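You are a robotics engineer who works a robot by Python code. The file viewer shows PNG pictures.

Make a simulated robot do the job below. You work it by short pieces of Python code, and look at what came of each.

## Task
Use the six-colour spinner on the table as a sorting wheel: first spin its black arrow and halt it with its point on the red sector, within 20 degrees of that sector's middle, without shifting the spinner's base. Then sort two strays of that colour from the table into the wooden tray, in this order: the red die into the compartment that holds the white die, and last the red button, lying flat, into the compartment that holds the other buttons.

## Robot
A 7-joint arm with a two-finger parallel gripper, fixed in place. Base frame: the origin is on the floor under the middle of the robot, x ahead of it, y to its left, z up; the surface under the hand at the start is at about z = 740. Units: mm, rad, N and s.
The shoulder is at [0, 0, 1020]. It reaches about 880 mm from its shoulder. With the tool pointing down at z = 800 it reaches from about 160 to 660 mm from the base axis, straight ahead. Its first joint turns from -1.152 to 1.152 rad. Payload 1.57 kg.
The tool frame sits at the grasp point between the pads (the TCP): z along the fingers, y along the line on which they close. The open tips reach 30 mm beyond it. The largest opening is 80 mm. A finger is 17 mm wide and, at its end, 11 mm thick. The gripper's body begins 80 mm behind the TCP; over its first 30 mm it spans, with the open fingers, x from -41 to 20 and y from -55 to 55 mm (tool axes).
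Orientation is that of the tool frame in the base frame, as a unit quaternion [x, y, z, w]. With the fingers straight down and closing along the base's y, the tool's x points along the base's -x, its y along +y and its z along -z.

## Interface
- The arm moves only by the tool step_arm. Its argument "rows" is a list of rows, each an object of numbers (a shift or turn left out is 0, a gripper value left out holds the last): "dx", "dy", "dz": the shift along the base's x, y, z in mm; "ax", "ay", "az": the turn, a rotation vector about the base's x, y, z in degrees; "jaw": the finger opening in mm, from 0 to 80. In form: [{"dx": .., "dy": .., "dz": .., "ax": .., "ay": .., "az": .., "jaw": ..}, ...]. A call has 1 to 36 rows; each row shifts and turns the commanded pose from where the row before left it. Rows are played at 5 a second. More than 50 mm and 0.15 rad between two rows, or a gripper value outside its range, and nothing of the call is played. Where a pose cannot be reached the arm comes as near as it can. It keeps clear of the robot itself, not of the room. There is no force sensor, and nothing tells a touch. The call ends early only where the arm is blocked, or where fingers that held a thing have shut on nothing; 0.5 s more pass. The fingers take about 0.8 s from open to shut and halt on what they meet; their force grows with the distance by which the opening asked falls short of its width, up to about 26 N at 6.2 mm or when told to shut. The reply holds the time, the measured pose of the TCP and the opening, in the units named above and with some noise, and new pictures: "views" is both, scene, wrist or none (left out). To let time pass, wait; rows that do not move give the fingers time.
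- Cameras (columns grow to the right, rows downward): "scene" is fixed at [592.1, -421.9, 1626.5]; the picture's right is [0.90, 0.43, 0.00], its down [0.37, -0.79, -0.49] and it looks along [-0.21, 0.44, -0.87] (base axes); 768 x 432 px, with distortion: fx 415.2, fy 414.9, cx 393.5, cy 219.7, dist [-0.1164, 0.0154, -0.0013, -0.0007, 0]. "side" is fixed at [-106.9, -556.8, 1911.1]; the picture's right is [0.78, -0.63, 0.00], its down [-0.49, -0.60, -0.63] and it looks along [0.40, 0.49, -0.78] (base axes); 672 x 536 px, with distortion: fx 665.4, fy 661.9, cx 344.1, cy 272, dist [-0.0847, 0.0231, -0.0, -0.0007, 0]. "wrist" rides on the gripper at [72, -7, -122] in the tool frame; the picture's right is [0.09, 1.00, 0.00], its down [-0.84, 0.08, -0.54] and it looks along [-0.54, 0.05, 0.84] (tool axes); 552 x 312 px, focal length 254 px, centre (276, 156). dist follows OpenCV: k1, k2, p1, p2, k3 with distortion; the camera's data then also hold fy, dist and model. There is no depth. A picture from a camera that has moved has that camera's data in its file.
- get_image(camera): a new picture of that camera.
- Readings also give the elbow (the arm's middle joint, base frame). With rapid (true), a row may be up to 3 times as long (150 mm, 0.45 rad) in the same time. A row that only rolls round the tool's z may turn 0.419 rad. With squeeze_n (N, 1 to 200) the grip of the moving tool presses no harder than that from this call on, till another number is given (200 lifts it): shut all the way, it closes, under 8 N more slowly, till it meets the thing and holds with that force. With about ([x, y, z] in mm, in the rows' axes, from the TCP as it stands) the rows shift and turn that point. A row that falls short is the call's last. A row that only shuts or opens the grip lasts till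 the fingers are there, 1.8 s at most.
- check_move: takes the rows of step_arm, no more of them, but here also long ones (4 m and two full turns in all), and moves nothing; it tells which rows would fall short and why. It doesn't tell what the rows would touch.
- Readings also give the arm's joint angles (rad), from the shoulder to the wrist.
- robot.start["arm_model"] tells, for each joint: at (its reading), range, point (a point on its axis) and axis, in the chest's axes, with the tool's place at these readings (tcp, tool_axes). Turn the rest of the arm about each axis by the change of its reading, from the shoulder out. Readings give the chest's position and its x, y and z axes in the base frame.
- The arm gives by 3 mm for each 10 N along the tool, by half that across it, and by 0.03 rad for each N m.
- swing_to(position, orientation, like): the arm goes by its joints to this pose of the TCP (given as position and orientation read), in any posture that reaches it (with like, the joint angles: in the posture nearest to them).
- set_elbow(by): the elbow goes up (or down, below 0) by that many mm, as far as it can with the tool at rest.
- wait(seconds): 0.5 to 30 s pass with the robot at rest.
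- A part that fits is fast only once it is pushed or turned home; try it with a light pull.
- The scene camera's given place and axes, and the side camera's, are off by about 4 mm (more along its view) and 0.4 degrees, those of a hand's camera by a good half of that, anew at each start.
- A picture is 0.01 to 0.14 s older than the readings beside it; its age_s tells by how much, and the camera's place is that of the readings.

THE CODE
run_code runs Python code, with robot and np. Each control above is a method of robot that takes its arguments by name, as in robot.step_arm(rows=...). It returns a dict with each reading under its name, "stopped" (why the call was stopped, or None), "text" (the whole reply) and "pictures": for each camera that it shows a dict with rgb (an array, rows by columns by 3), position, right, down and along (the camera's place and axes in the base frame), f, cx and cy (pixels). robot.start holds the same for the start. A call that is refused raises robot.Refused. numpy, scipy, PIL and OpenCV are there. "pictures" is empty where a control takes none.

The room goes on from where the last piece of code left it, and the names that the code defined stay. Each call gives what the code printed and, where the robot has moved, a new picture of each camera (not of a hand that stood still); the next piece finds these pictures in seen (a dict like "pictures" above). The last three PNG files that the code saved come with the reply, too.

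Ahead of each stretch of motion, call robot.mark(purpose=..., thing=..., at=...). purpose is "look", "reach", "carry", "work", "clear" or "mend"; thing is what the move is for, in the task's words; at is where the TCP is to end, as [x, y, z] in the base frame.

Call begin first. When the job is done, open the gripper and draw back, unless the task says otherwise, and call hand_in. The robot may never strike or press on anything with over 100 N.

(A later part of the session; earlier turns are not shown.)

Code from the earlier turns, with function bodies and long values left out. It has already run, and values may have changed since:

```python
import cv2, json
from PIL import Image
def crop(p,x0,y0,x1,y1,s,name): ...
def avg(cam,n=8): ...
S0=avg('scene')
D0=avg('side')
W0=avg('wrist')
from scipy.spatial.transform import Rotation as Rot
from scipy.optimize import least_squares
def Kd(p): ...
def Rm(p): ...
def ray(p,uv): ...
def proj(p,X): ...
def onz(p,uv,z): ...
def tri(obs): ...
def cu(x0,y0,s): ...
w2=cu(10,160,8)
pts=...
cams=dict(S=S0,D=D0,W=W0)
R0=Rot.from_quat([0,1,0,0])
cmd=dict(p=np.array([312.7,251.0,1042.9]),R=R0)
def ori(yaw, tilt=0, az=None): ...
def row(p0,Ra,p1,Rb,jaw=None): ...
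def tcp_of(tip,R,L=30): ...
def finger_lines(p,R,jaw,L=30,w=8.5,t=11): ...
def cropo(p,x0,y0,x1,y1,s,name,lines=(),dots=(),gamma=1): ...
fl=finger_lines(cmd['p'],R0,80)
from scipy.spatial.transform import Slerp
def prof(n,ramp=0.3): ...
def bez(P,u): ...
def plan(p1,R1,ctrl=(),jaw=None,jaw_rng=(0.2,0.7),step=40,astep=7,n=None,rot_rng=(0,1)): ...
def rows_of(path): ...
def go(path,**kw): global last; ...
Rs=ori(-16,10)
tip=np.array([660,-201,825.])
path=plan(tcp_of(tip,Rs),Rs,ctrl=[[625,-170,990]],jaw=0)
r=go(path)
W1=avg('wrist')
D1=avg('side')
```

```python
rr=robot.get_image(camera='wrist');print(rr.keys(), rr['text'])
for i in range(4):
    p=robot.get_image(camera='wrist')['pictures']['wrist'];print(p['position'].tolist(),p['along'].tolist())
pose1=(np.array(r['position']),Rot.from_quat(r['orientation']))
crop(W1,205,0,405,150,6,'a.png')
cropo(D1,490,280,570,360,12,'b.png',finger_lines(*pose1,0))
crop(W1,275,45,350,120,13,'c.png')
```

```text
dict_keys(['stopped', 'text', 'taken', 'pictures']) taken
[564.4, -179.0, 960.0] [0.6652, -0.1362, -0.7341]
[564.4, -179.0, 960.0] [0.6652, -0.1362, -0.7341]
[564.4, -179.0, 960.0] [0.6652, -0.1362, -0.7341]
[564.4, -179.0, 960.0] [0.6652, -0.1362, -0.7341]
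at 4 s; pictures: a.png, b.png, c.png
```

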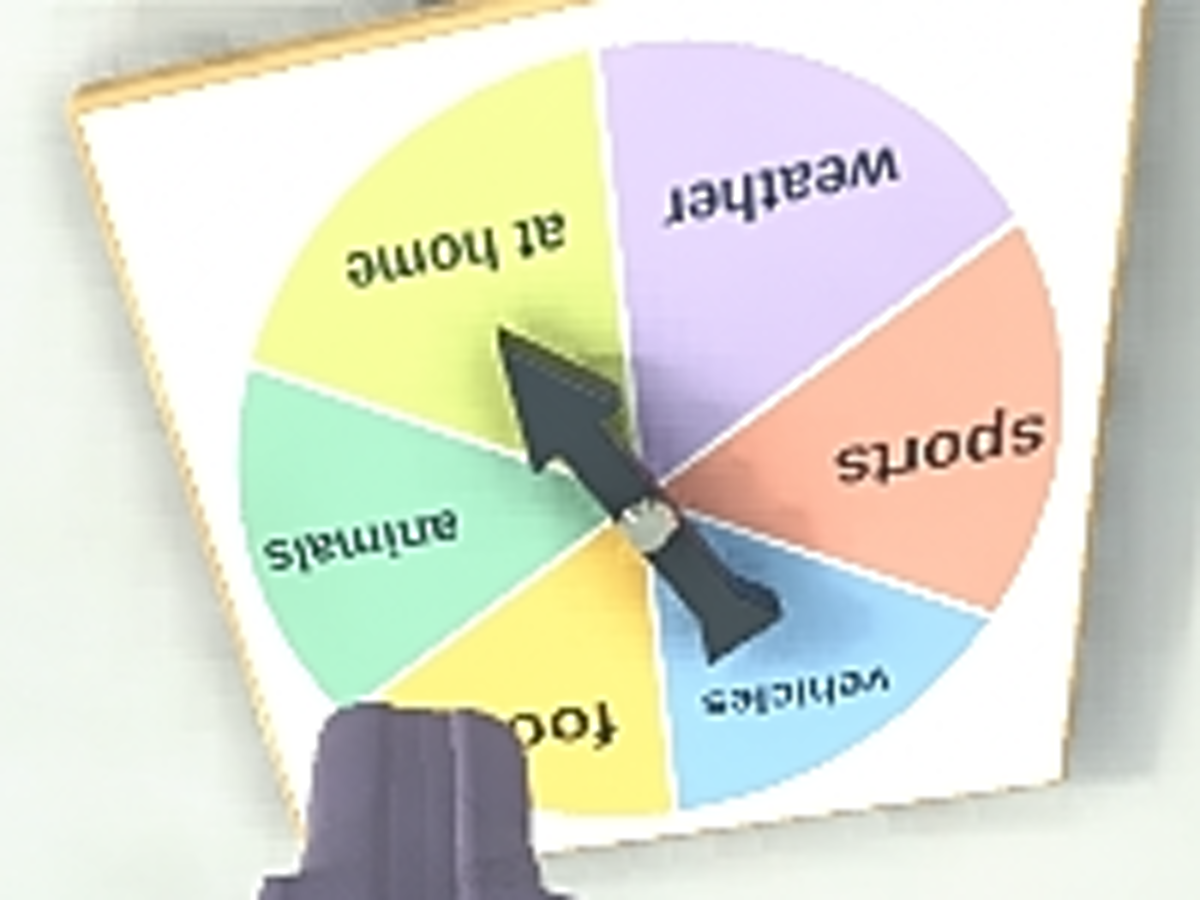

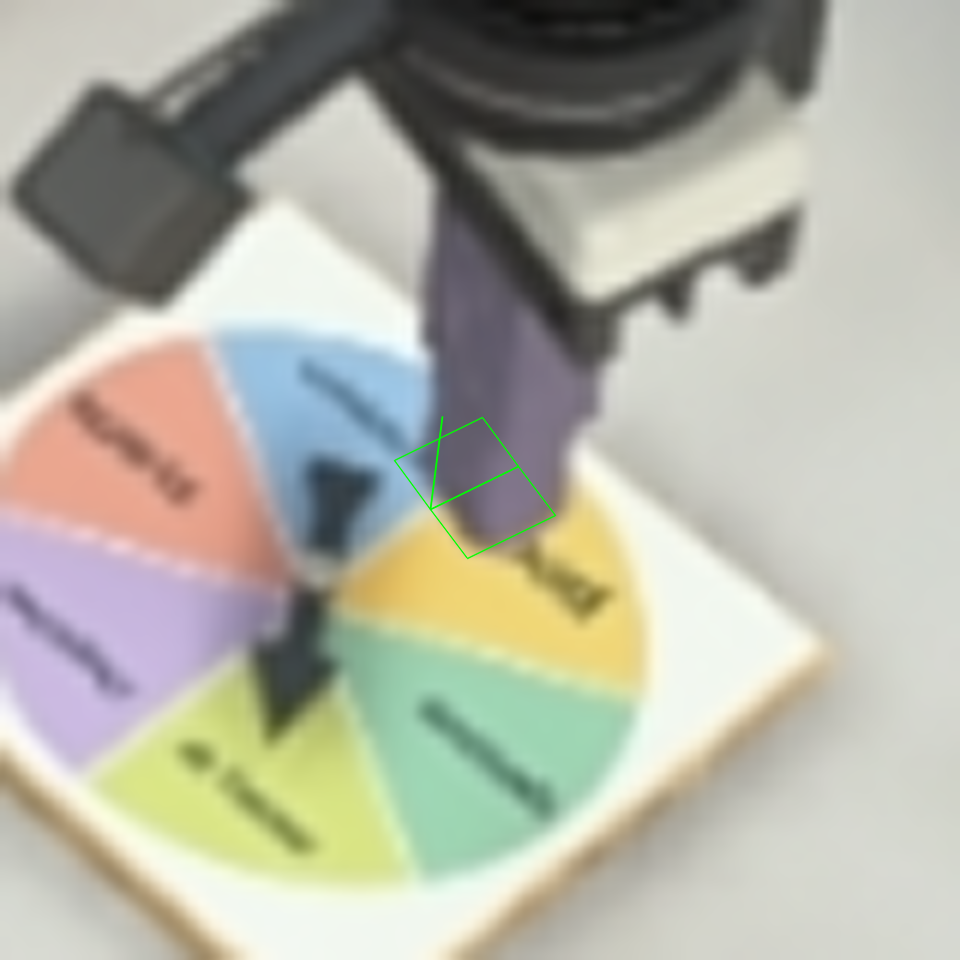

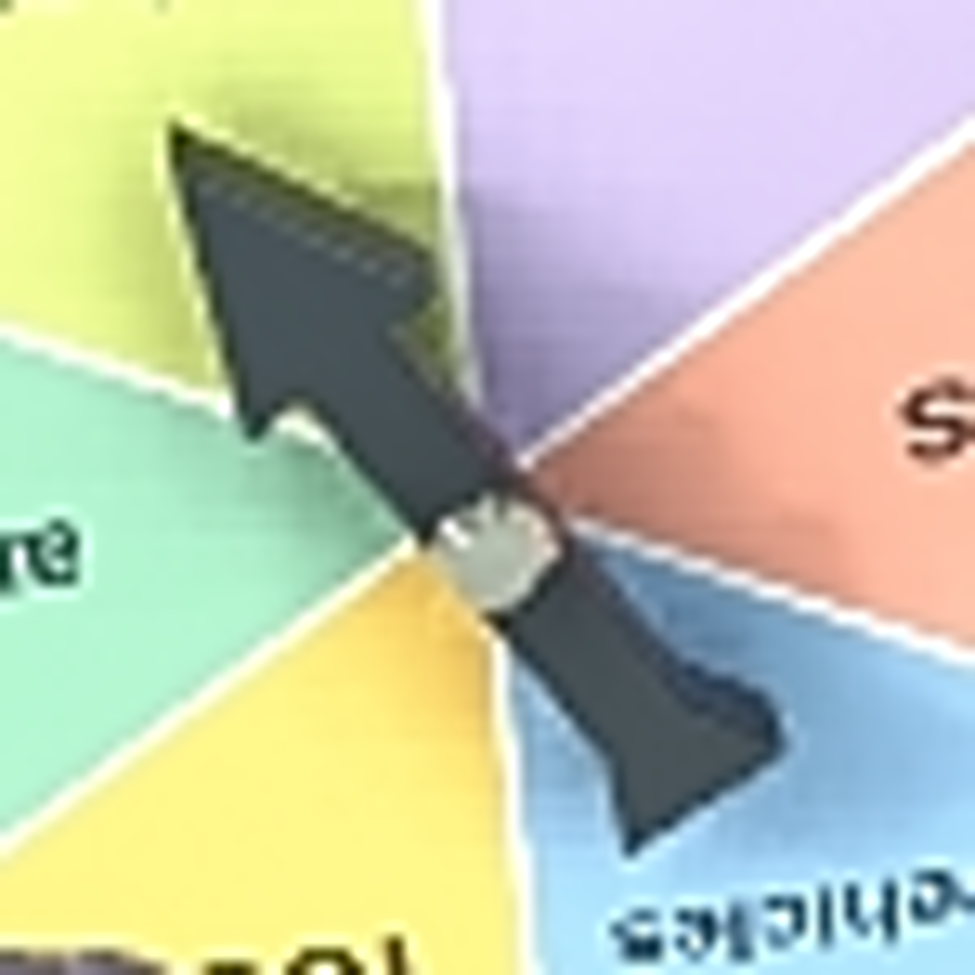

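```python
w3=cu(205,0,6);w4=cu(275,45,13);w5=cu(160,90,5);s3=cu(455,320,20);d3=cu(490,280,12)
cams['W1']=W1
for k,uv in dict(spD=w3(72,112),spB=w3(1068,779),rp=w3(1016,220),rb=w3(991,616),by=w3(675,812),gl=w3(250,365),lp=w3(596,49),pin=w4(492,560)).items(): pts[k]['W1']=uv
pts['tip']=dict(S=s3(158,442),D=d3(272,742),W1=w4(177,165))
pts['barbL']=dict(S=s3(340,503),D=d3(343,670),W1=w4(250,445),W=w2(400,352))
pts['barbR']=dict(S=s3(322,352),D=d3(246,640),W1=w4(438,295))
pts['tailL']=dict(S=s3(735,458),D=d3(378,470),W1=w4(628,860),W=w2(537,451))
pts['tailR']=dict(S=s3(720,330),D=d3(304,450),W1=w4(793,745))
# known points tied to a wrist frame: (cam, frame, X base, uv, sigma)
known=[]
p00=np.array(robot.start['position'])
for s in (-1,1):
    X=p00+R0.apply([0,s*45.5,30])
    known.append(('S','W',X,proj(S0,X+[-.2,.2,.4])[0]+[1.4,-.7],.4));known.append(('D','W',X,proj(D0,X+[-.2,.2,.4])[0],.4))
for t,uv in [([8.5,-40,30],w5(252,112)),([-8.5,-40,30],w5(260,226)),([8.5,40,30],w5(895,164)),([-8.5,40,30],w5(868,278))]:
    known.append(('W','W',p00+R0.apply(t),uv,1.0))
X=pose1[0]+pose1[1].apply([0,0,30]);known.append(('D','W1',X,proj(D0,X)[0]+[1.4,-.25],.4))
known.append(('W1','W1',pose1[0]+pose1[1].apply([8.5,0,30]),w3(424,705),1.0))
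planes={'board':['spA','spB','spC','spD','rp','rb','by','yg','gl','lp'],'rim':['t1','t2','t3','t4'],'arrow':['tip','barbL','barbR','tailL','tailR'],'coin':['c1','c2','c3'],'but':['bblue','bk1','bk2']}
def adj(p,d,e=None):
    q=dict(p);R=Rm(p)
    pos=np.array(p['position'])+R.T@d[:3];R=Rot.from_rotvec(np.radians(d[3:])).as_matrix()@R
    if e is not None:
        E=Rot.from_rotvec(np.radians(e[3:])).as_matrix(); pos=pos+e[:3]; R=R@E.T
    q['position']=pos;q['right'],q['down'],q['along']=R;return q
def BA(verbose=True,zprior={}):
    global C,XX,HE,ZZ
    names=list(pts);wf=[c for c in cams if c[0]=='W'];pl=list(planes)
    X0=np.array([tri([(cams[c],uv) for c,uv in pts[k].items()])[0] for k in names])
    nc=18+6*len(wf)
    def unpack(x):
        C={'S':adj(cams['S'],x[:6]),'D':adj(cams['D'],x[6:12])}
        E={}
        for i,c in enumerate(wf): E[c]=x[18+6*i:24+6*i];C[c]=adj(cams[c],x[12:18],E[c])
        return C,E,x[nc:nc+len(pl)],x[nc+len(pl):].reshape(-1,3)
    idx={c:[i for i,k in enumerate(names) if c in pts[k]] for c in cams}
    uvs={c:np.array([pts[names[i]][c] for i in idx[c]]) for c in cams}
    def f(x):
        C,E,z,X=unpack(x)
        res=[x[:6]/[3,3,5,.3,.3,.3],x[6:12]/[3,3,5,.3,.3,.3],x[12:18]/[2,2,3,.2,.2,.2]]
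        for c in wf: res.append(E[c]/[.5,.5,.5,.1,.1,.1])
        for c in cams:
            if idx[c]: res.append(((proj(C[c],X[idx[c]])-uvs[c])/(.45 if c[0]=='W' else .35)).ravel())
        for c,fr,Xk,uv,sg in known:
            o=np.array(cams[fr]['position']);Xa=o+E[fr][:3]+Rot.from_rotvec(np.radians(E[fr][3:])).apply(Xk-o)
            res.append((proj(C[c],Xa)[0]-uv)/sg)
        for j,k in enumerate(pl):
            res.append((X[[names.index(n) for n in planes[k]],2]-z[j])/.15)
            if k in zprior: res.append([(z[j]-zprior[k][0])/zprior[k][1]])
        return np.concatenate(res)
    x0=np.r_[np.zeros(nc),[X0[[names.index(n) for n in planes[k]],2].mean() for k in pl],X0.ravel()]
    s=least_squares(f,x0,loss='soft_l1',f_scale=2)
    C,E,z,X=unpack(s.x);XX=dict(zip(names,X));HE=s.x[12:18];ZZ=dict(zip(pl,z))
    sd=np.sqrt(np.diag(np.linalg.inv(s.jac.T@s.jac)))
    print('rms',np.sqrt(np.mean(s.fun**2)),'max',np.abs(s.fun).max())
    print('S',s.x[:6].round(2).tolist(),'\nD',s.x[6:12].round(2).tolist(),'\nHE',HE.round(2).tolist(),sd[12:18].round(2).tolist())
    for c in wf: print(c,E[c].round(2).tolist())
    for j,k in enumerate(pl): print(k,round(z[j],2),'+-',round(sd[nc+j],2))
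    if verbose:
        for k in names: print(k,XX[k])
BA()
```

```text
rms 0.6781144661465924 max 2.9928597920044404
S [0.84, -0.2, 0.57, 0.14, 0.14, 0.31] 
D [0.95, 0.69, 6.36, -0.06, 0.08, -0.04] 
HE [0.75, -3.82, 2.92, -0.11, 0.11, -0.31] [0.47, 0.52, 0.87, 0.13, 0.11, 0.12]
W [-0.11, -0.01, 0.24, 0.03, 0.01, -0.02]
W1 [0.06, -0.01, -0.18, -0.01, 0.0, -0.06]
board 745.88 +- 1.33
rim 759.62 +- 1.2
arrow 753.35 +- 1.4
coin 743.06 +- 1.22
but 743.85 +- 1.34
spA [ 605.9 -105.2  745.8]
spB [ 735.7 -104.8  745.9]
spC [ 736.  -234.6  745.9]
spD [ 606.6 -234.8  745.8]
pin [ 671.  -170.1  755.8]
tip [ 641.9 -186.7  753.3]
rp [ 641.5 -118.8  745.9]
rb [ 700.8 -118.7  745.9]
by [ 730.5 -170.1  745.9]
yg [ 701.6 -221.1  745.9]
gl [ 641.9 -221.3  745.9]
lp [ 612.1 -169.9  745.9]
die [ 570.1 -298.4  753.8]
btn [228.5 163.1 739.4]
spoolR [280.9  69.4 780.5]
spoolB [255.3  14.3 780.7]
t1 [382.7  80.8 759.6]
t2 [381.3 377.7 759.6]
t3 [578.5 379.4 759.6]
t4 [579.3  81.4 759.6]
x1 [479.6 180.2 760.2]
x2 [480.  278.3 759.5]
wdie [512.9 249.7 757.8]
bblue [539.8 306.5 743.9]
bk1 [507.8 324.6 743.8]
bk2 [535.6 350.7 743.9]
c1 [409.9 253.3 743.1]
c2 [418.  221.2 743.1]
c3 [446.  241.5 743.1]
barbL [ 661.  -185.1  753.4]
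barbR [ 653.3 -171.5  753.4]
tailL [ 697.1 -162.6  753.4]
tailR [ 690.3 -150.8  753.3]
at 4 s; pictures: none, as the robot has not moved
```

```python
tip=np.array([661,-203,758.])
robot.mark(purpose='reach',thing="spinner's black arrow",at=tcp_of([661,-203,750.5],Rs).round(1).tolist())
r=go(plan(tcp_of(tip,Rs),Rs,step=16))
pose2=(np.array(r['position']),Rot.from_quat(r['orientation']))
W2=avg('wrist');D2=avg('side')
def withim(c,p): q=dict(C[c]);q['rgb']=p['rgb'];return q
crop(W2,190,20,470,210,4.5,'a.png')
cropo(withim('D',D2),470,290,560,380,11,'b.png',finger_lines(*pose2,0))
cropo(adj(W2,HE),240,80,380,180,8,'c.png',finger_lines(*pose2,0),[XX[k] for k in planes['arrow']+planes['board']+['pin']])
```

```text
time: 6.1
position: [657.8, -202.3, 788.2]
orientation: [0.136, 0.987, -0.013, 0.086]
grip_width: 0.0
joint angles: [0.298, 1.318, 0.056, 0.534, 0.002, 1.059, -0.024]
elbow: [352.4, -108.0, 1074.5]
joints allow a turn about the tool's z of: [2.967, -2.967]
chest position: [-0.7, -0.7, 1020.3]
chest axes: [[1.0, 0.0, 0.0], [0.0, 1.0, 0.0], [0.0, 0.0, 1.0]]
stopped None cmd [ 656.  -201.6  787.5] err [ 1.8 -0.7  0.7] rot err [-0.12, 0.06, 0.3]
at 6 s; pictures: scene, wrist, side, a.png, b.png, c.png
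```

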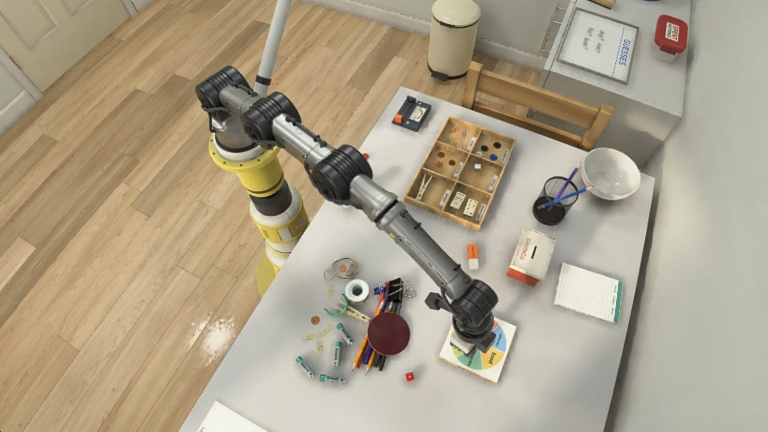

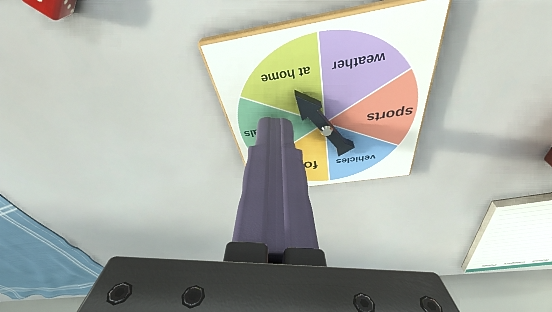

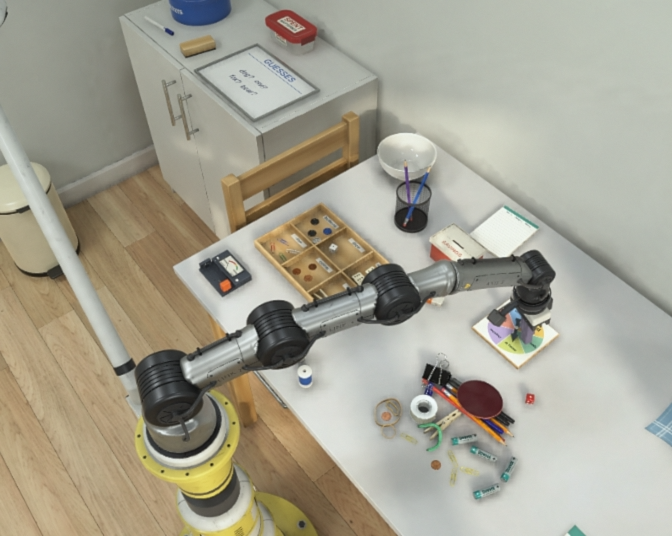

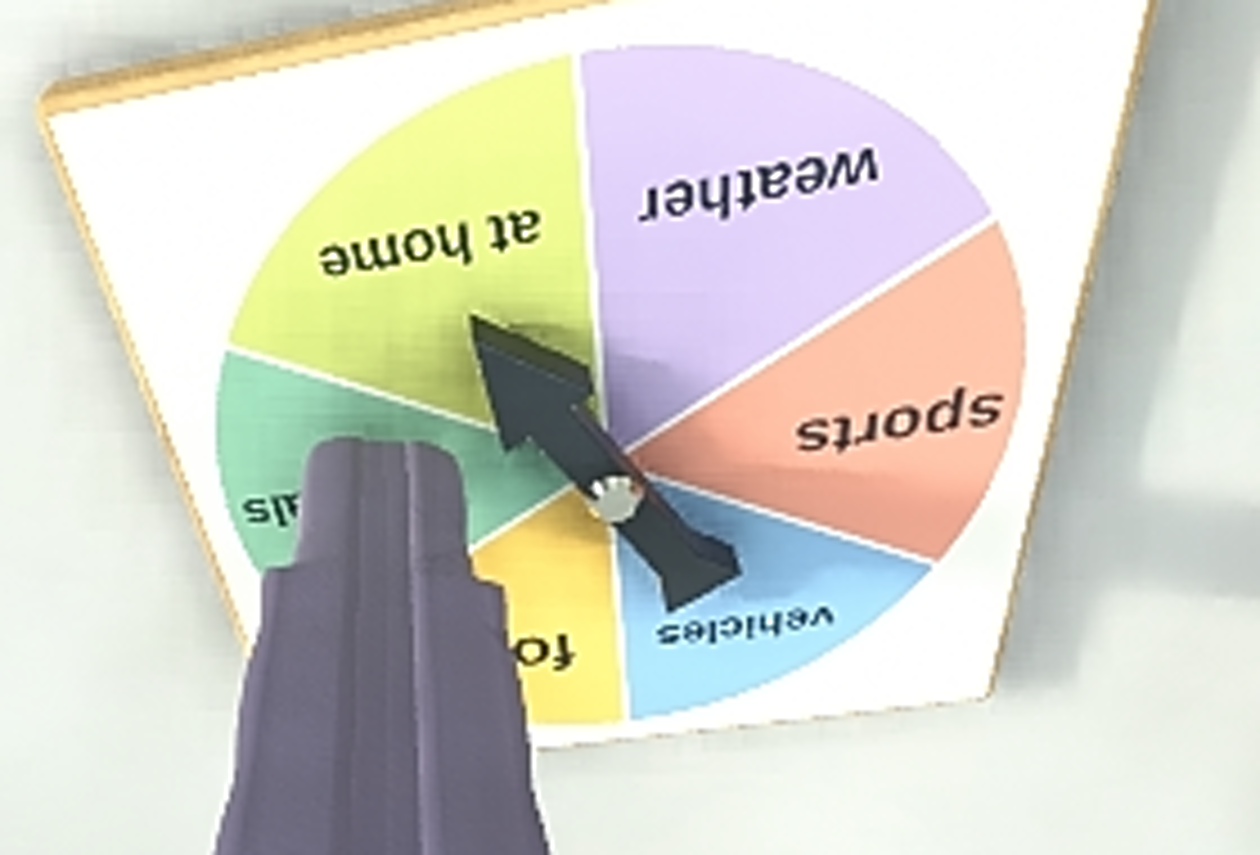

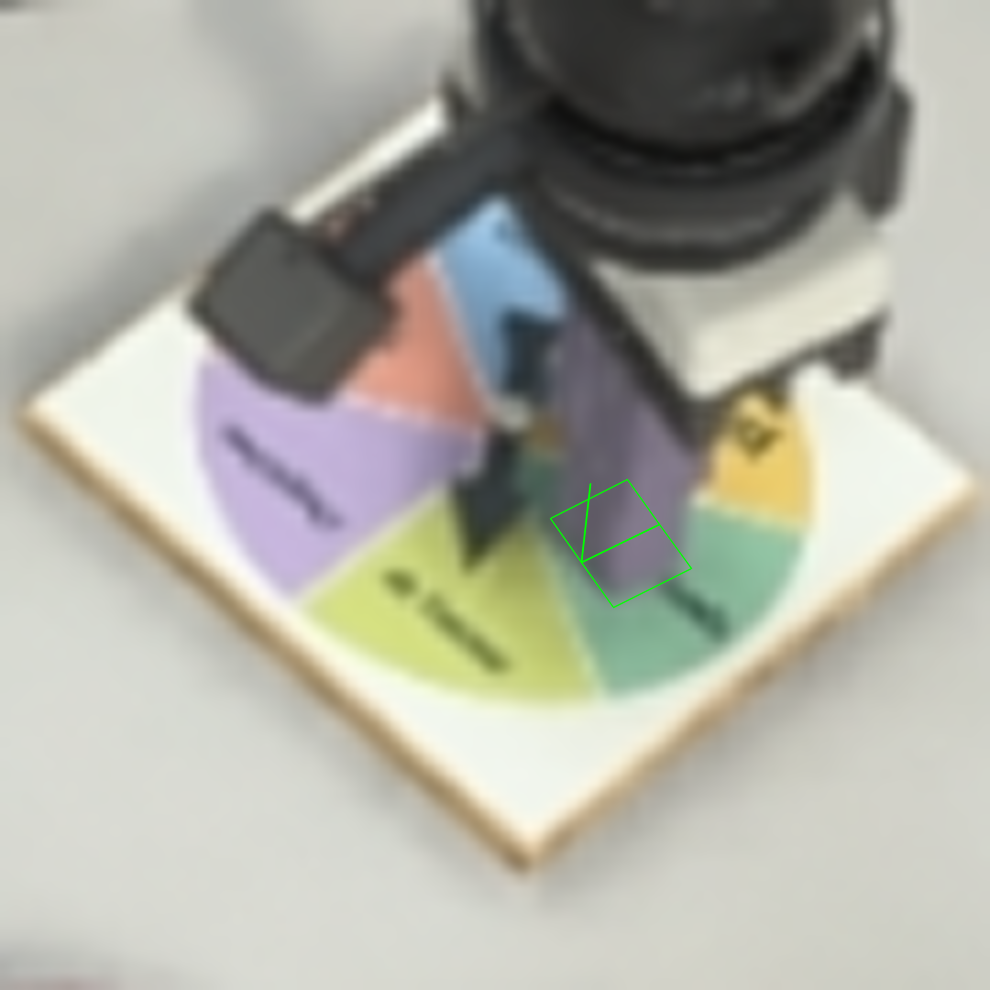

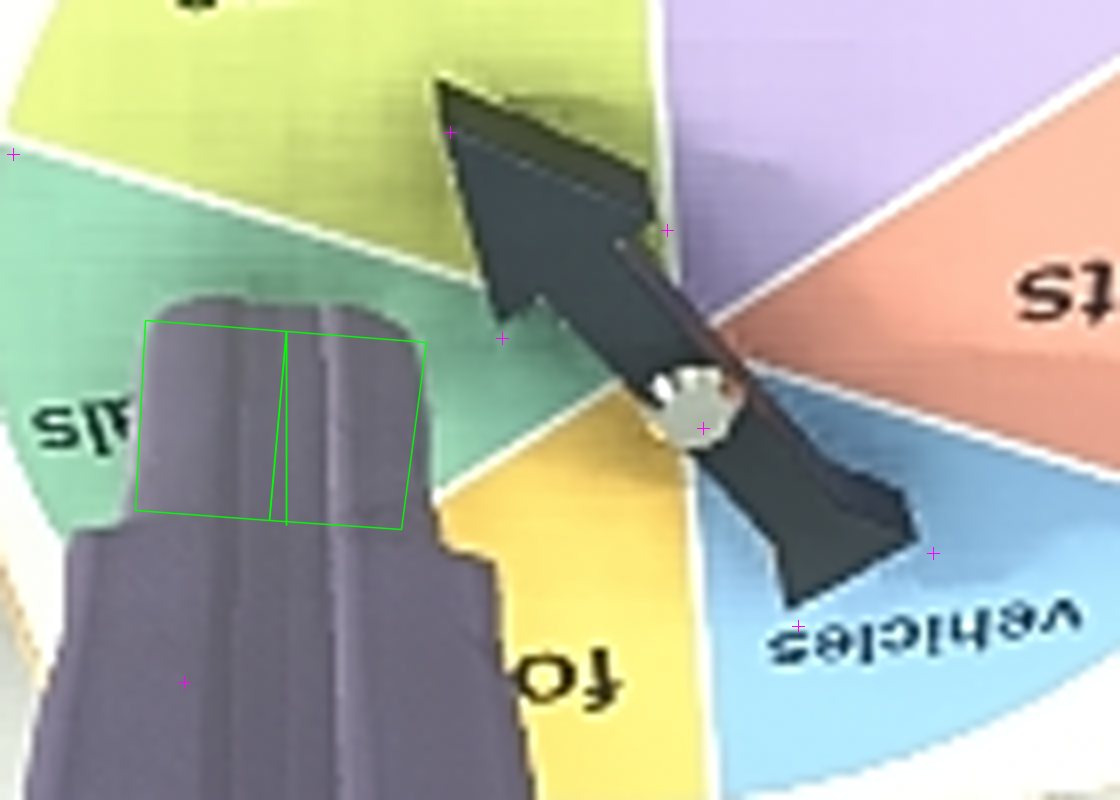

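```python
for Wp,(p,R) in [(W0,(p00,R0)),(W1,pose1),(W2,pose2),(seen['wrist'],pose2)]:
    print(R.inv().apply(Wp['position']-p).round(2).tolist(),(R.inv()*Rot.from_matrix(Rm(Wp).T)).as_rotvec(degrees=True).round(2).tolist(),Wp['position'])
```

```text
[71.6, -6.3, -121.2] [-26.53, -24.18, 82.14] [ 241.3  244.5 1163.7]
[72.09, -5.29, -120.4] [-26.61, -24.17, 82.27] [ 564.4 -179.   960. ]
[73.52, -6.05, -119.43] [-26.49, -24.2, 82.24] [ 566.6 -182.7  893.1]
[73.52, -6.05, -119.43] [-26.49, -24.2, 82.24] [ 566.6 -182.7  893.1]
at 6 s; pictures: none, as the robot has not moved
```

```python
r=robot.wait(seconds=0.5);print(r['text'])
p=robot.get_image(camera='wrist')['pictures']['wrist']
R=Rot.from_quat(r['orientation'])
print(p['position'],R.inv().apply(p['position']-np.array(r['position'])).round(2).tolist(), r['orientation'], r['joint angles'])
g=lambda a:cv2.cvtColor(a['rgb'],cv2.COLOR_RGB2GRAY).astype(np.float32)[10:110,200:440]
print(cv2.phaseCorrelate(g(W2),g(p)))
```

```text
time: 6.6
position: [657.4, -202.4, 787.2]
orientation: [0.136, 0.987, -0.013, 0.086]
grip_width: 0.0
joint angles: [0.298, 1.318, 0.056, 0.534, 0.002, 1.059, -0.024]
elbow: [349.0, -108.2, 1076.4]
chest position: [-0.7, -0.7, 1020.3]
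chest axes: [[1.0, 0.0, 0.0], [0.0, 1.0, 0.0], [0.0, 0.0, 1.0]]
[ 566.6 -182.6  894.9] [72.71, -5.76, -122.13] [0.136, 0.987, -0.013, 0.086] [0.298, 1.318, 0.056, 0.534, 0.002, 1.059, -0.024]
((0.22972846036087446, 0.024018807871563297), 0.9791866866747538)
at 7 s; pictures: scene, wrist, side
```

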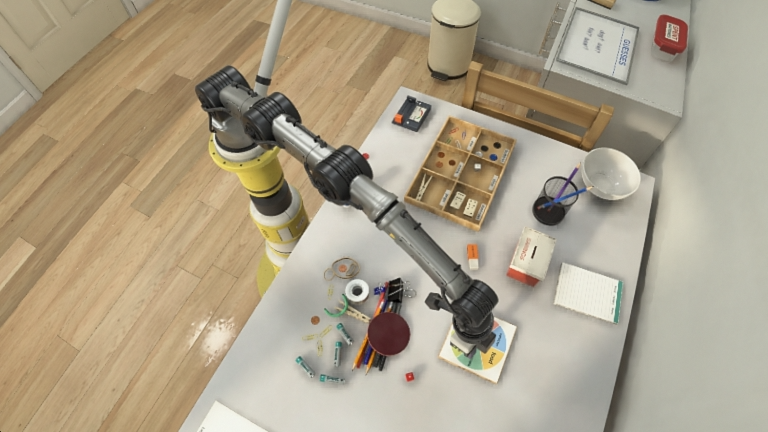

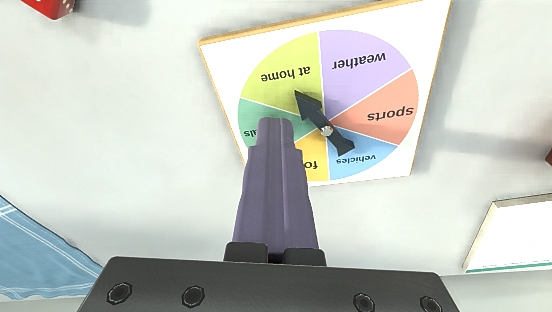

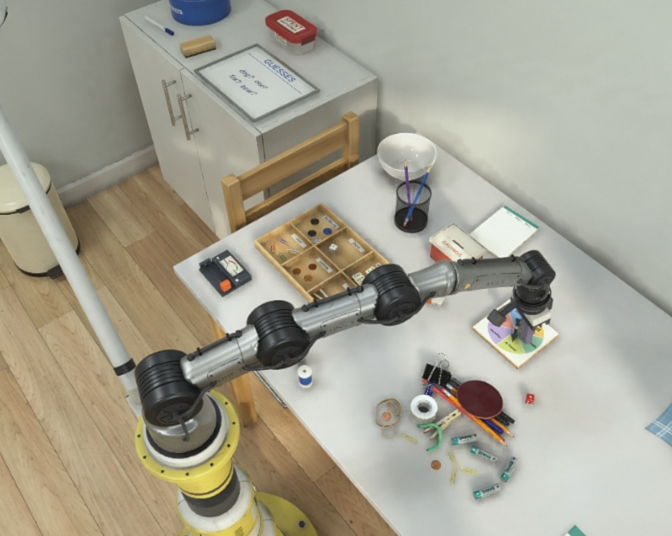

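```python
AM=robot.start['arm_model']
def FK(q):
    p=np.array(AM['tcp'],float);R=Rot.from_matrix(np.array(AM['tool_axes']).T)
    for i in range(6,-1,-1):
        a=np.array(AM['axis'][i]);a=a/np.linalg.norm(a);Q=Rot.from_rotvec(a*(q[i]-AM['at'][i]));o=np.array(AM['point'][i])
        p=o+Q.apply(p-o);R=Q*R
    return p+[0,0,1020],R
qs={'W':robot.start['joint angles'],'W1':[0.295, 1.216, 0.031, 0.574, 0.002, 1.145, -0.019],'W2':[0.298, 1.318, 0.056, 0.534, 0.002, 1.059, -0.024]}
raw={'W':W0,'W1':W1,'W2':W2}
for k,q in qs.items():
    p,R=FK(q);print(k,p,R.as_quat().round(4).tolist(),R.inv().apply(raw[k]['position']-p),(R.inv()*Rot.from_matrix(Rm(raw[k]).T)).as_rotvec(degrees=True).round(2).tolist())
```

```text
W [ 313.2  250.7 1042.9] [-0.0001, 1.0, 0.0002, 0.0003] [  71.8   -6.2 -120.9] [-26.49, -24.17, 82.14]
W1 [ 655.2 -198.7  854.1] [0.1373, 0.9866, -0.0128, 0.0868] [  72.8   -6.  -120.4] [-26.56, -24.07, 82.13]
W2 [ 657.5 -201.5  787.6] [0.1364, 0.9868, -0.0131, 0.0862] [  72.8   -6.8 -120. ] [-26.48, -24.16, 82.2]
at 7 s; pictures: none, as the robot has not moved
```

```python
HT=np.array([72.3,-6.5,-121.5]);HR=Rot.from_rotvec([-26.51,-24.15,82.16],degrees=True)
def best(r,extra=()):
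    p,R=FK(r['joint angles']); ps=[p,p,np.array(r['position'])]+[np.array(e) for e in extra]
    return np.mean(ps,0),Rot.concatenate([R,Rot.from_quat(r['orientation'])]).mean()
def wcam(pic,pose):
    q=dict(pic);q['position']=pose[0]+pose[1].apply(HT);q['right'],q['down'],q['along']=(pose[1]*HR).as_matrix().T;return q
poses={'W':best(robot.start,[[312.7,251,1042.9]]),
 'W1':best({'joint angles':qs['W1'],'position':pose1[0],'orientation':pose1[1].as_quat()}),
 'W2':best(r,[pose2[0]])}
for k in poses: cams[k]=wcam(raw[k],poses[k]);print(k,poses[k][0])
w6=cu(190,20,4.5);w7=cu(240,80,8);d4=cu(470,290,11)
for k,uv in dict(spD=w6(38,112),spB=w6(993,698),rp=w6(996,219),rb=w6(936,565),by=w6(626,721),gl=w6(226,346),lp=w6(576,52),pin=w7(696,416),tip=w7(447,122),barbL=w7(499,323),barbR=w7(658,219),tailL=w7(789,611),tailR=w7(921,540)).items(): pts[k]['W2']=uv
old=list(known);known=[]
T=lambda fr,t:poses[fr][0]+poses[fr][1].apply(t)
for c,fr,X,uv,sg in old:
    p,R=(p00,R0) if fr=='W' else pose1
    known.append((c,fr,T(fr,R.inv().apply(X-p)),uv,sg))
known.append(('D','W2',T('W2',[0,0,30]),d4(620,536),.5))
BA()
```

```text
W [ 313.   250.8 1042.8]
W1 [ 654.9 -198.8  854. ]
W2 [ 657.5 -201.9  787.7]
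rms 0.6674418860043871 max 3.618093770526392
S [0.75, -0.03, -0.16, 0.13, 0.13, 0.3] 
D [0.85, 0.59, 5.42, -0.07, 0.06, -0.04] 
HE [1.22, -3.68, 3.29, -0.05, 0.15, -0.32] [0.44, 0.49, 0.82, 0.12, 0.11, 0.11]
W [-0.08, -0.04, 0.28, 0.0, 0.0, -0.02]
W1 [-0.0, 0.13, -0.26, 0.01, 0.04, -0.05]
W2 [0.04, -0.09, 0.02, -0.0, -0.04, -0.02]
board 746.52 +- 1.08
rim 759.9 +- 1.1
arrow 754.2 +- 1.13
coin 743.3 +- 1.12
but 744.15 +- 1.24
spA [ 606.  -105.6  746.5]
spB [ 735.8 -105.1  746.5]
spC [ 736.2 -235.1  746.5]
spD [ 606.8 -235.5  746.5]
pin [ 671.2 -170.5  756.8]
tip [ 642.4 -187.   754.2]
rp [ 641.8 -119.2  746.5]
rb [ 701.  -119.2  746.5]
by [ 730.7 -170.6  746.5]
yg [ 701.7 -221.6  746.5]
gl [ 642.  -221.9  746.5]
lp [ 612.1 -170.5  746.5]
die [ 570.2 -298.8  754.3]
btn [228.6 162.9 739.6]
spoolR [281.   69.3 780.7]
spoolB [255.4  14.1 781. ]
t1 [382.9  80.6 759.9]
t2 [381.5 377.6 759.9]
t3 [578.9 379.3 759.9]
t4 [579.5  81.2 759.9]
x1 [479.8 180.  760.5]
x2 [480.2 278.2 759.8]
wdie [513.1 249.6 758.1]
bblue [540.1 306.4 744.2]
bk1 [508.  324.5 744.1]
bk2 [535.9 350.6 744.2]
c1 [410.1 253.3 743.3]
c2 [418.2 221.1 743.3]
c3 [446.2 241.4 743.3]
barbL [ 661.2 -185.4  754.2]
barbR [ 653.6 -172.   754.2]
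tailL [ 697.1 -163.1  754.2]
tailR [ 690.4 -151.5  754.2]
at 7 s; pictures: none, as the robot has not moved
```

```python
PIN=XX['pin'][:2].copy()
a0=np.degrees(np.arctan2(*(XX['tip'][:2]-PIN)[::-1]))%360
def r2(a): a=np.radians(a);return np.array([[np.cos(a),-np.sin(a)],[np.sin(a),np.cos(a)]])
for k in planes['arrow']: print(k,r2(-a0)@(XX[k][:2]-PIN))
poly=np.array([[34,0],[16,8],[16,4],[-19,4],[-26,6.7],[-26,-6.7],[-19,-4],[16,-4],[16,-8],[34,0]])
pp=np.concatenate([np.linspace(a,b,30) for a,b in zip(poly[:-1],poly[1:])])
def dist(ang,c,yaw):
    q=(pp@r2(ang).T+PIN-c)@r2(yaw)
    d=np.abs(q)-[8.5-3,10.5-3]
    dd=np.linalg.norm(np.maximum(d,0),axis=1)+np.minimum(d.max(1),0)-3
    return dd.min(),pp[dd.argmin()]
print(a0)
for rad in (26,29):
    ang=a0;print('rad',rad)
    for ph in range(253,110,-1):
        c=PIN+r2(ph)@[rad,0]
        while dist(ang,c,-16)[0]<0: ang-=.1
        if ph%10==0: print(ph,round(ang,1),dist(ang,c,-16)[1])
```

```text
tip [33.2  0. ]
barbL [16.1  7.9]
barbR [16.  -7.4]
tailL [-26.2   6.5]
tailR [-26.1  -6.9]
209.84365320591684
rad 26
250 198.8 [16.  8.]
240 192.2 [17.2  7.4]
230 185.1 [16.  8.]
220 175.5 [16.  8.]
210 164.6 [16.  8.]
200 152.8 [16.  8.]
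190 140.2 [16.  8.]
180 128.6 [16.  8.]
170 121.2 [17.2  7.4]
160 114.9 [19.1  6.6]
150 108.7 [21.6  5.5]
140 102.3 [23.4  4.7]
130 94.2 [16.  8.]
120 82.1 [16.  8.]
rad 29
250 209.8 [19.1  6.6]
240 202.5 [21.6  5.5]
230 194.7 [23.4  4.7]
220 186.5 [16.  8.]
210 172.7 [16.  8.]
200 160.1 [16.  8.]
190 149.7 [17.2  7.4]
180 140.5 [19.1  6.6]
170 132.0 [21.   5.8]
160 124.1 [22.8  5. ]
150 116.5 [24.7  4.1]
140 109.2 [26.6  3.3]
130 101.9 [28.4  2.5]
120 91.1 [16.  8.]
at 7 s; pictures: none, as the robot has not moved
```

```python
def arc_pose(ph,z=750.7):
    rad=np.interp(ph,[225,253],[27,34]);tl=np.interp(ph,[190,253],[6.5,10])
    R=ori(-16,tl);c=PIN+r2(ph)@[rad,0]
    return (tcp_of([c[0],c[1],z],R),R,None)
path=[arc_pose(253,755),arc_pose(252,751.8)]+[arc_pose(ph) for ph in [248,242,236,230,224,218,212,206,200,195,191,188,186,185]]
print(robot.check_move(rows=rows_of(path))['text'])
robot.mark(purpose='work',thing="spinner's black arrow",at=arc_pose(127)[0].round(1).tolist())
r=go(path,views='wrist')
Wa=r['pictures']['wrist']
pose3=best(r);W3=wcam(avg('wrist',4),pose3)
crop(Wa,150,40,430,230,4,'a.png')
cropo(adj(W3,HE),150,40,430,230,4,'b.png',finger_lines(*pose3,0),[XX[k] for k in planes['board']+['pin']])
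```

```text
every row is in reach
time: 9.8
position: [641.2, -172.7, 779.5]
orientation: [0.137, 0.989, -0.009, 0.058]
grip_width: 0.0
joint angles: [0.262, 1.232, 0.119, 0.646, -0.003, 1.025, 0.014]
elbow: [347.3, -93.2, 1094.0]
joints allow a turn about the tool's z of: [2.967, -2.967]
chest position: [-0.7, -0.7, 1020.3]
chest axes: [[1.0, 0.0, 0.0], [0.0, 1.0, 0.0], [0.0, 0.0, 1.0]]
stopped None cmd [ 641.  -171.9  780.5] err [ 0.2 -0.8 -1. ] rot err [-0.17, -0.19, 0.22]
at 10 s; pictures: scene, wrist, side, a.png, b.png
```

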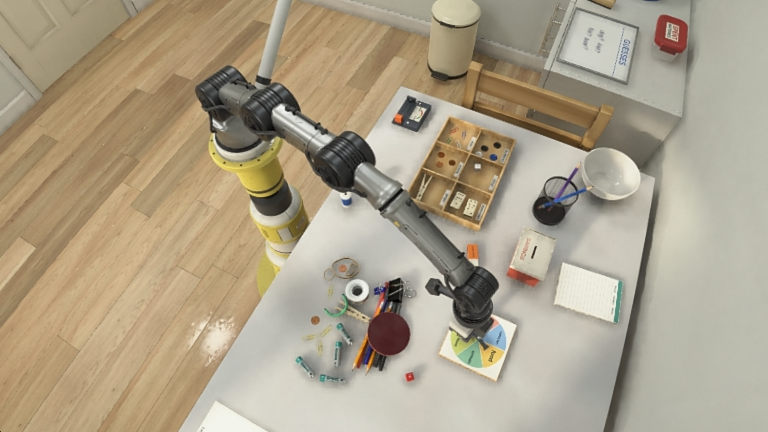

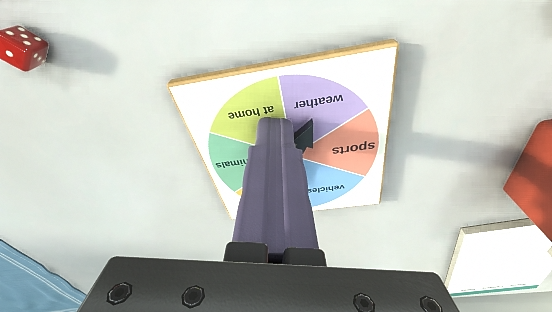

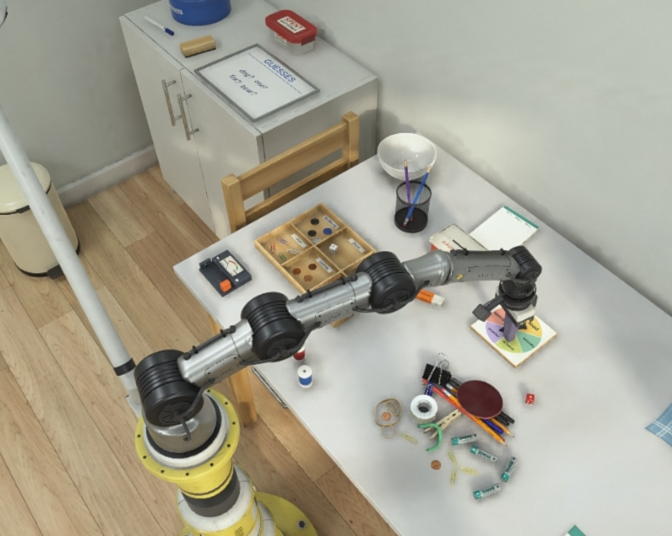

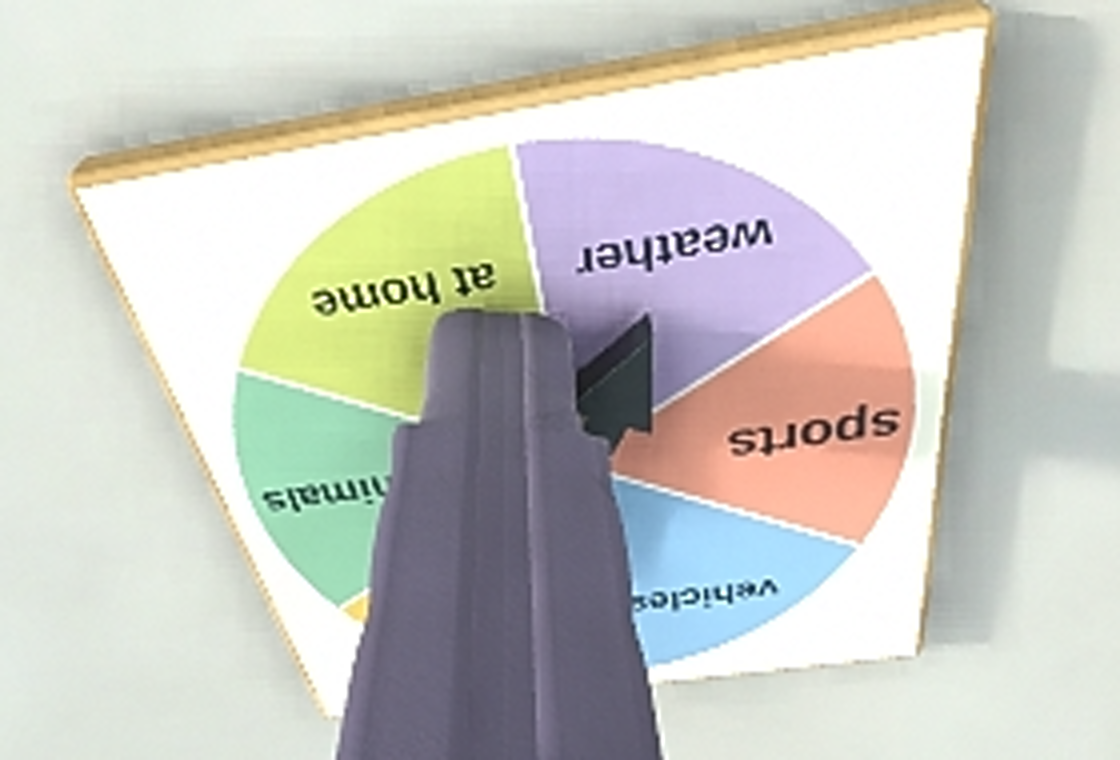

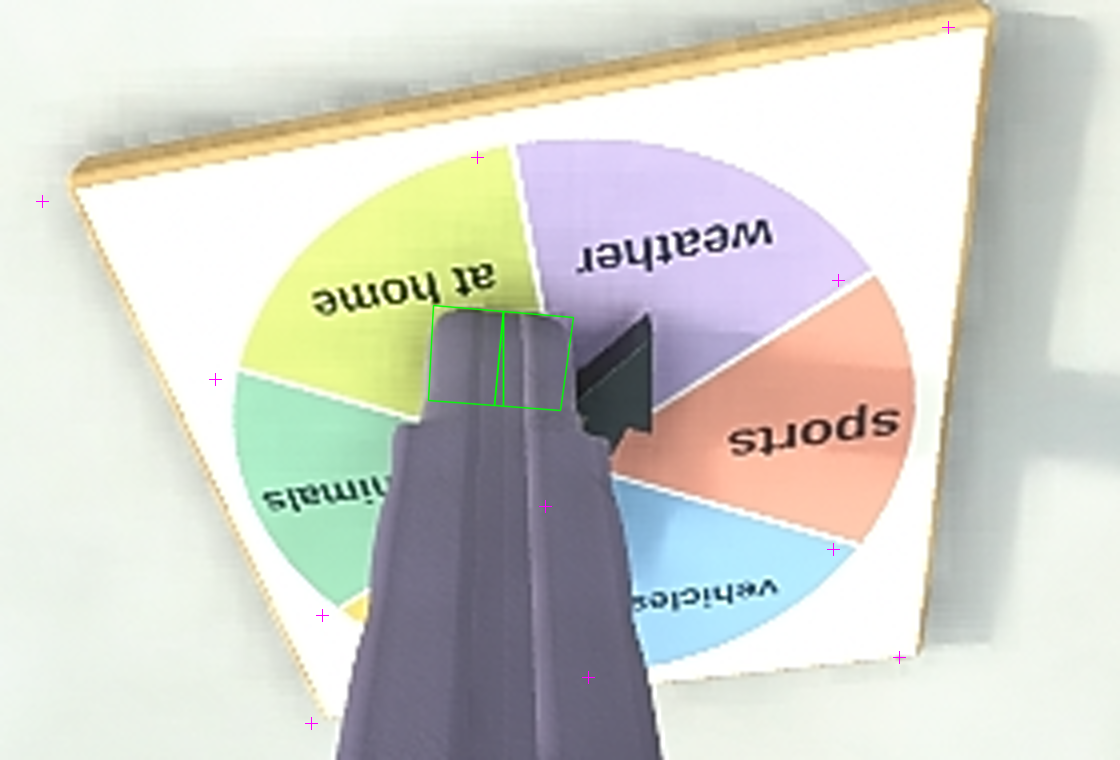

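```python
S3=avg('scene');D3=avg('side')
w8=cu(150,40,4);c3=adj(W3,HE)
ob=dict(spA=w8(988,24),spD=w8(69,185),spB=w8(921,656),rp=w8(876,273),rb=w8(860,546),yg=w8(341,608),gl=w8(239,369),lp=w8(512,143))
for k,uv in ob.items(): print(k,onz(c3,uv,746.5)-XX[k])
print('tip',onz(c3,w8(650,338),754.2),'barbR',onz(c3,w8(652,433),754.2))
print('FK',FK(r['joint angles'])[0],pose3[0],pose3[0]+pose3[1].apply([0,0,30]))
bd=[XX[k] for k in planes['board']]
a=np.hstack([cropo(withim('S',S0),430,295,525,390,7,None,dots=bd),cropo(withim('S',S3),430,295,525,390,7,None,dots=bd)]);Image.fromarray(a).save('a.png')
a=np.hstack([cropo(withim('D',D0),465,285,565,375,7,None,dots=bd),cropo(withim('D',D3),465,285,565,375,7,None,finger_lines(*pose3,0),dots=bd)]);Image.fromarray(a).save('b.png')
crop(W3,235,95,335,170,11,'c.png')
```

```text
spA [0.6 5.1 0. ]
spD [-1.5  5.1  0. ]
spB [0.4 4.6 0. ]
rp [-0.2  5.8 -0. ]
rb [-0.   5.1 -0. ]
yg [-1.4  4.4 -0. ]
gl [-1.2  4.8 -0. ]
lp [-1.1  5.4 -0. ]
tip [ 642.1 -149.3  754.2] barbR [ 660.6 -150.7  754.2]
FK [ 640.7 -172.4  780.4] [ 640.9 -172.5  780.1] [ 644.3 -173.5  750.3]
at 10 s; pictures: a.png, b.png, c.png
```

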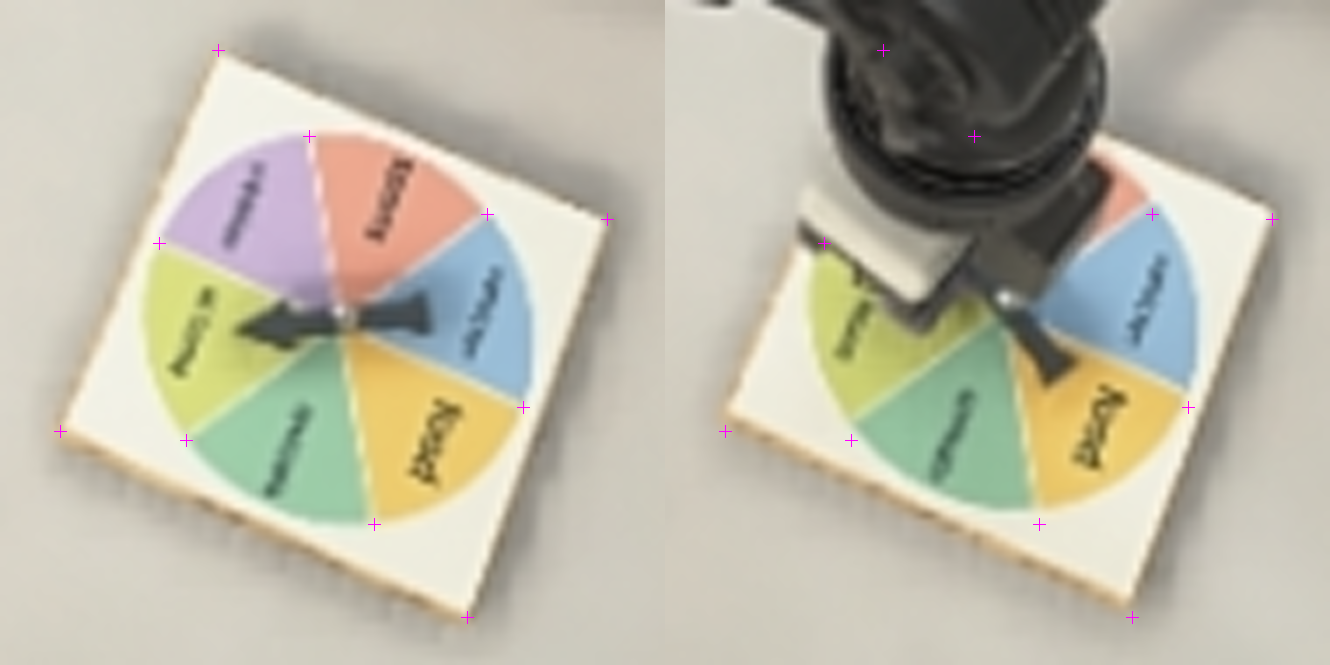

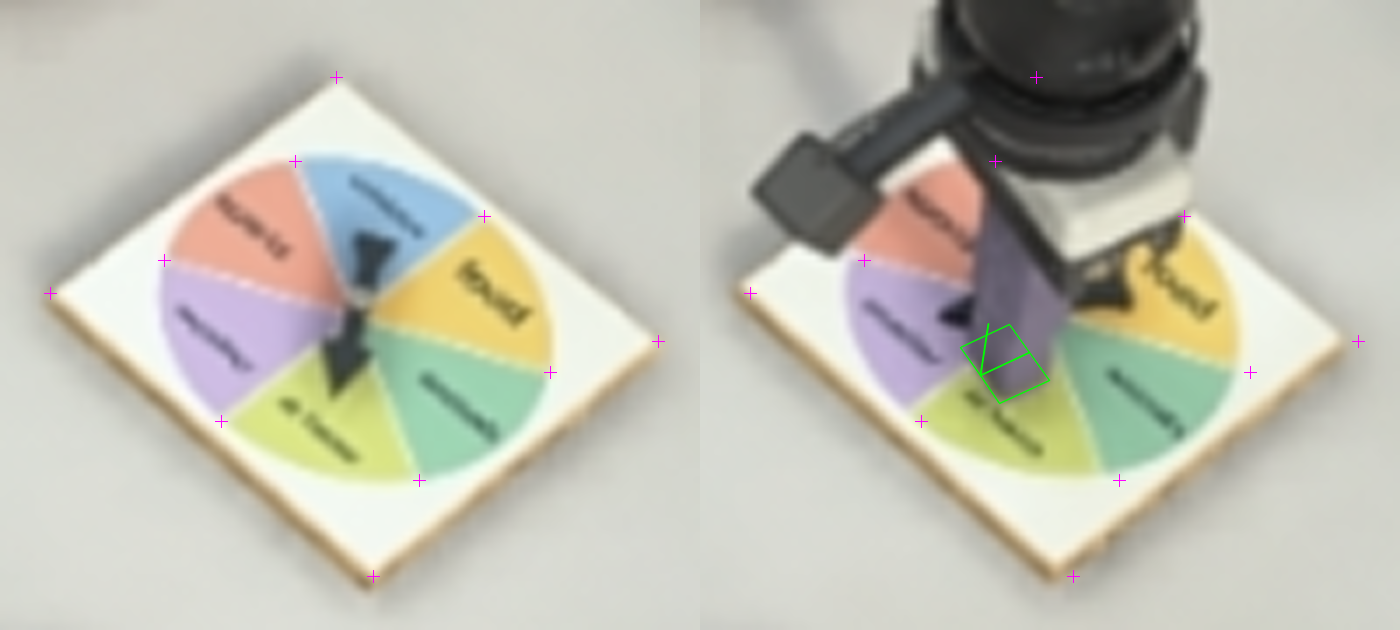

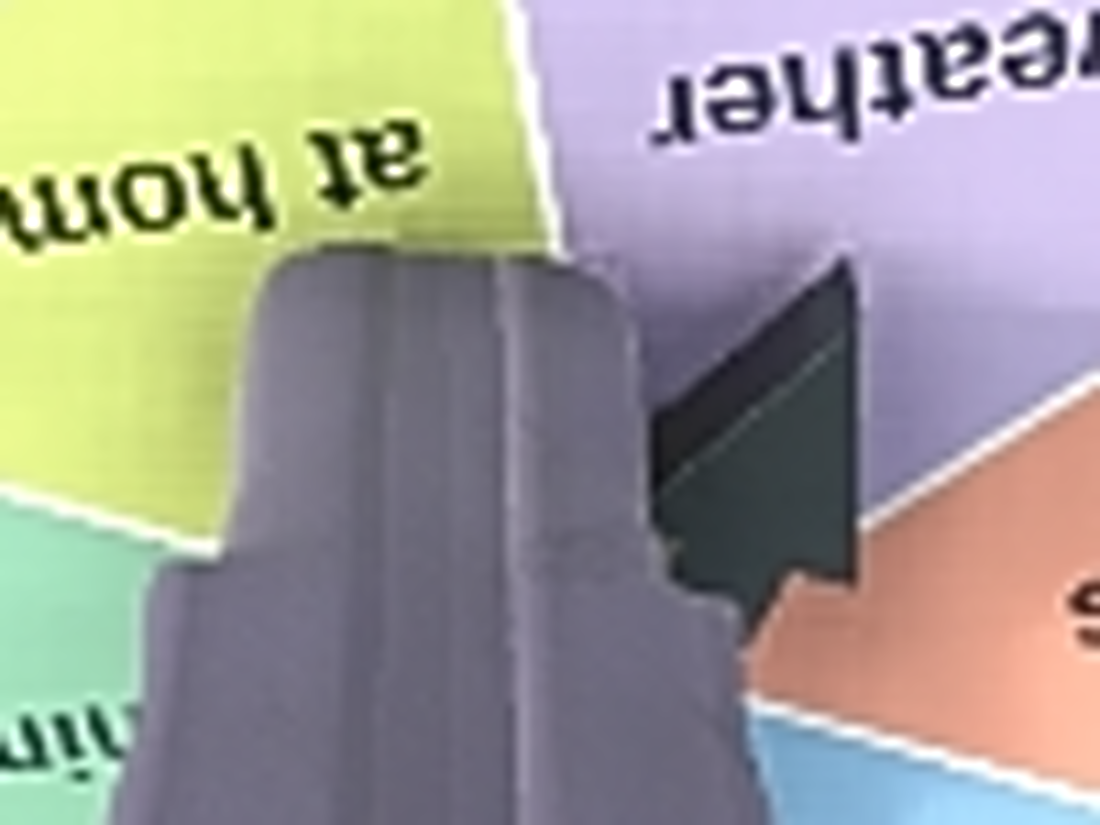

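```python
from scipy.ndimage import map_coordinates, gaussian_filter
def samp(p,X,sg=0.6):
    uv=proj(p,X);im=p['rgb'].astype(float)
    return np.stack([map_coordinates(gaussian_filter(im[...,c],sg),[uv[:,1],uv[:,0]],order=3,mode='nearest') for c in range(3)],1)
gx,gy=np.meshgrid(np.arange(-68,68.1,1.5),np.arange(-68,68.1,1.5));G=np.c_[gx.ravel(),gy.ravel()]
def board_shift(pa,pb,x0=(0,5,0),z=746.5,freez=False):
    A=samp(pa,np.c_[G+PIN,np.full(len(G),z)])
    def B(x): return samp(pb,np.c_[G@r2(x[2]).T+PIN+x[:2],np.full(len(G),z+(x[3] if freez else 0))])
    ch=lambda a:a/a.sum(1,keepdims=True)*300
    x0=np.array(list(x0)+([0] if freez else []),float)
    b=B(x0);ok=lambda a:(a.sum(1)>400).reshape(gx.shape).astype(np.uint8)
    m=cv2.erode(ok(A)&ok(b),np.ones((7,7))).ravel()>0
    s=least_squares(lambda x:(ch(B(x))-ch(A))[m].ravel(),x0+1e-3,loss='cauchy',f_scale=2,diff_step=None,x_scale=1)
    return s.x.round(2).tolist(),int(m.sum())
print('scene',board_shift(withim('S',S0),withim('S',S3)))
print('side',board_shift(withim('D',D0),withim('D',D3)))
print('side before push',board_shift(withim('D',D0),withim('D',D2),(0,0,0)))
print('wrist',board_shift(withim('W2',W2),c3,freez=True))
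cropo(withim('D',D3),492,315,532,350,24,'a.png',finger_lines(*pose3,0))
crop(W3,0,0,140,100,8,'b.png')
crop(W0,170,100,240,160,14,'c.png')
```

```text
scene ([-1.5, 3.99, -0.38], 3742)
side ([-1.5, 3.99, -0.49], 4158)
side before push ([0.02, -0.03, -0.08], 3986)
wrist ([-1.42, 5.03, -0.51, 1.05], 3983)
at 10 s; pictures: a.png, b.png, c.png
```

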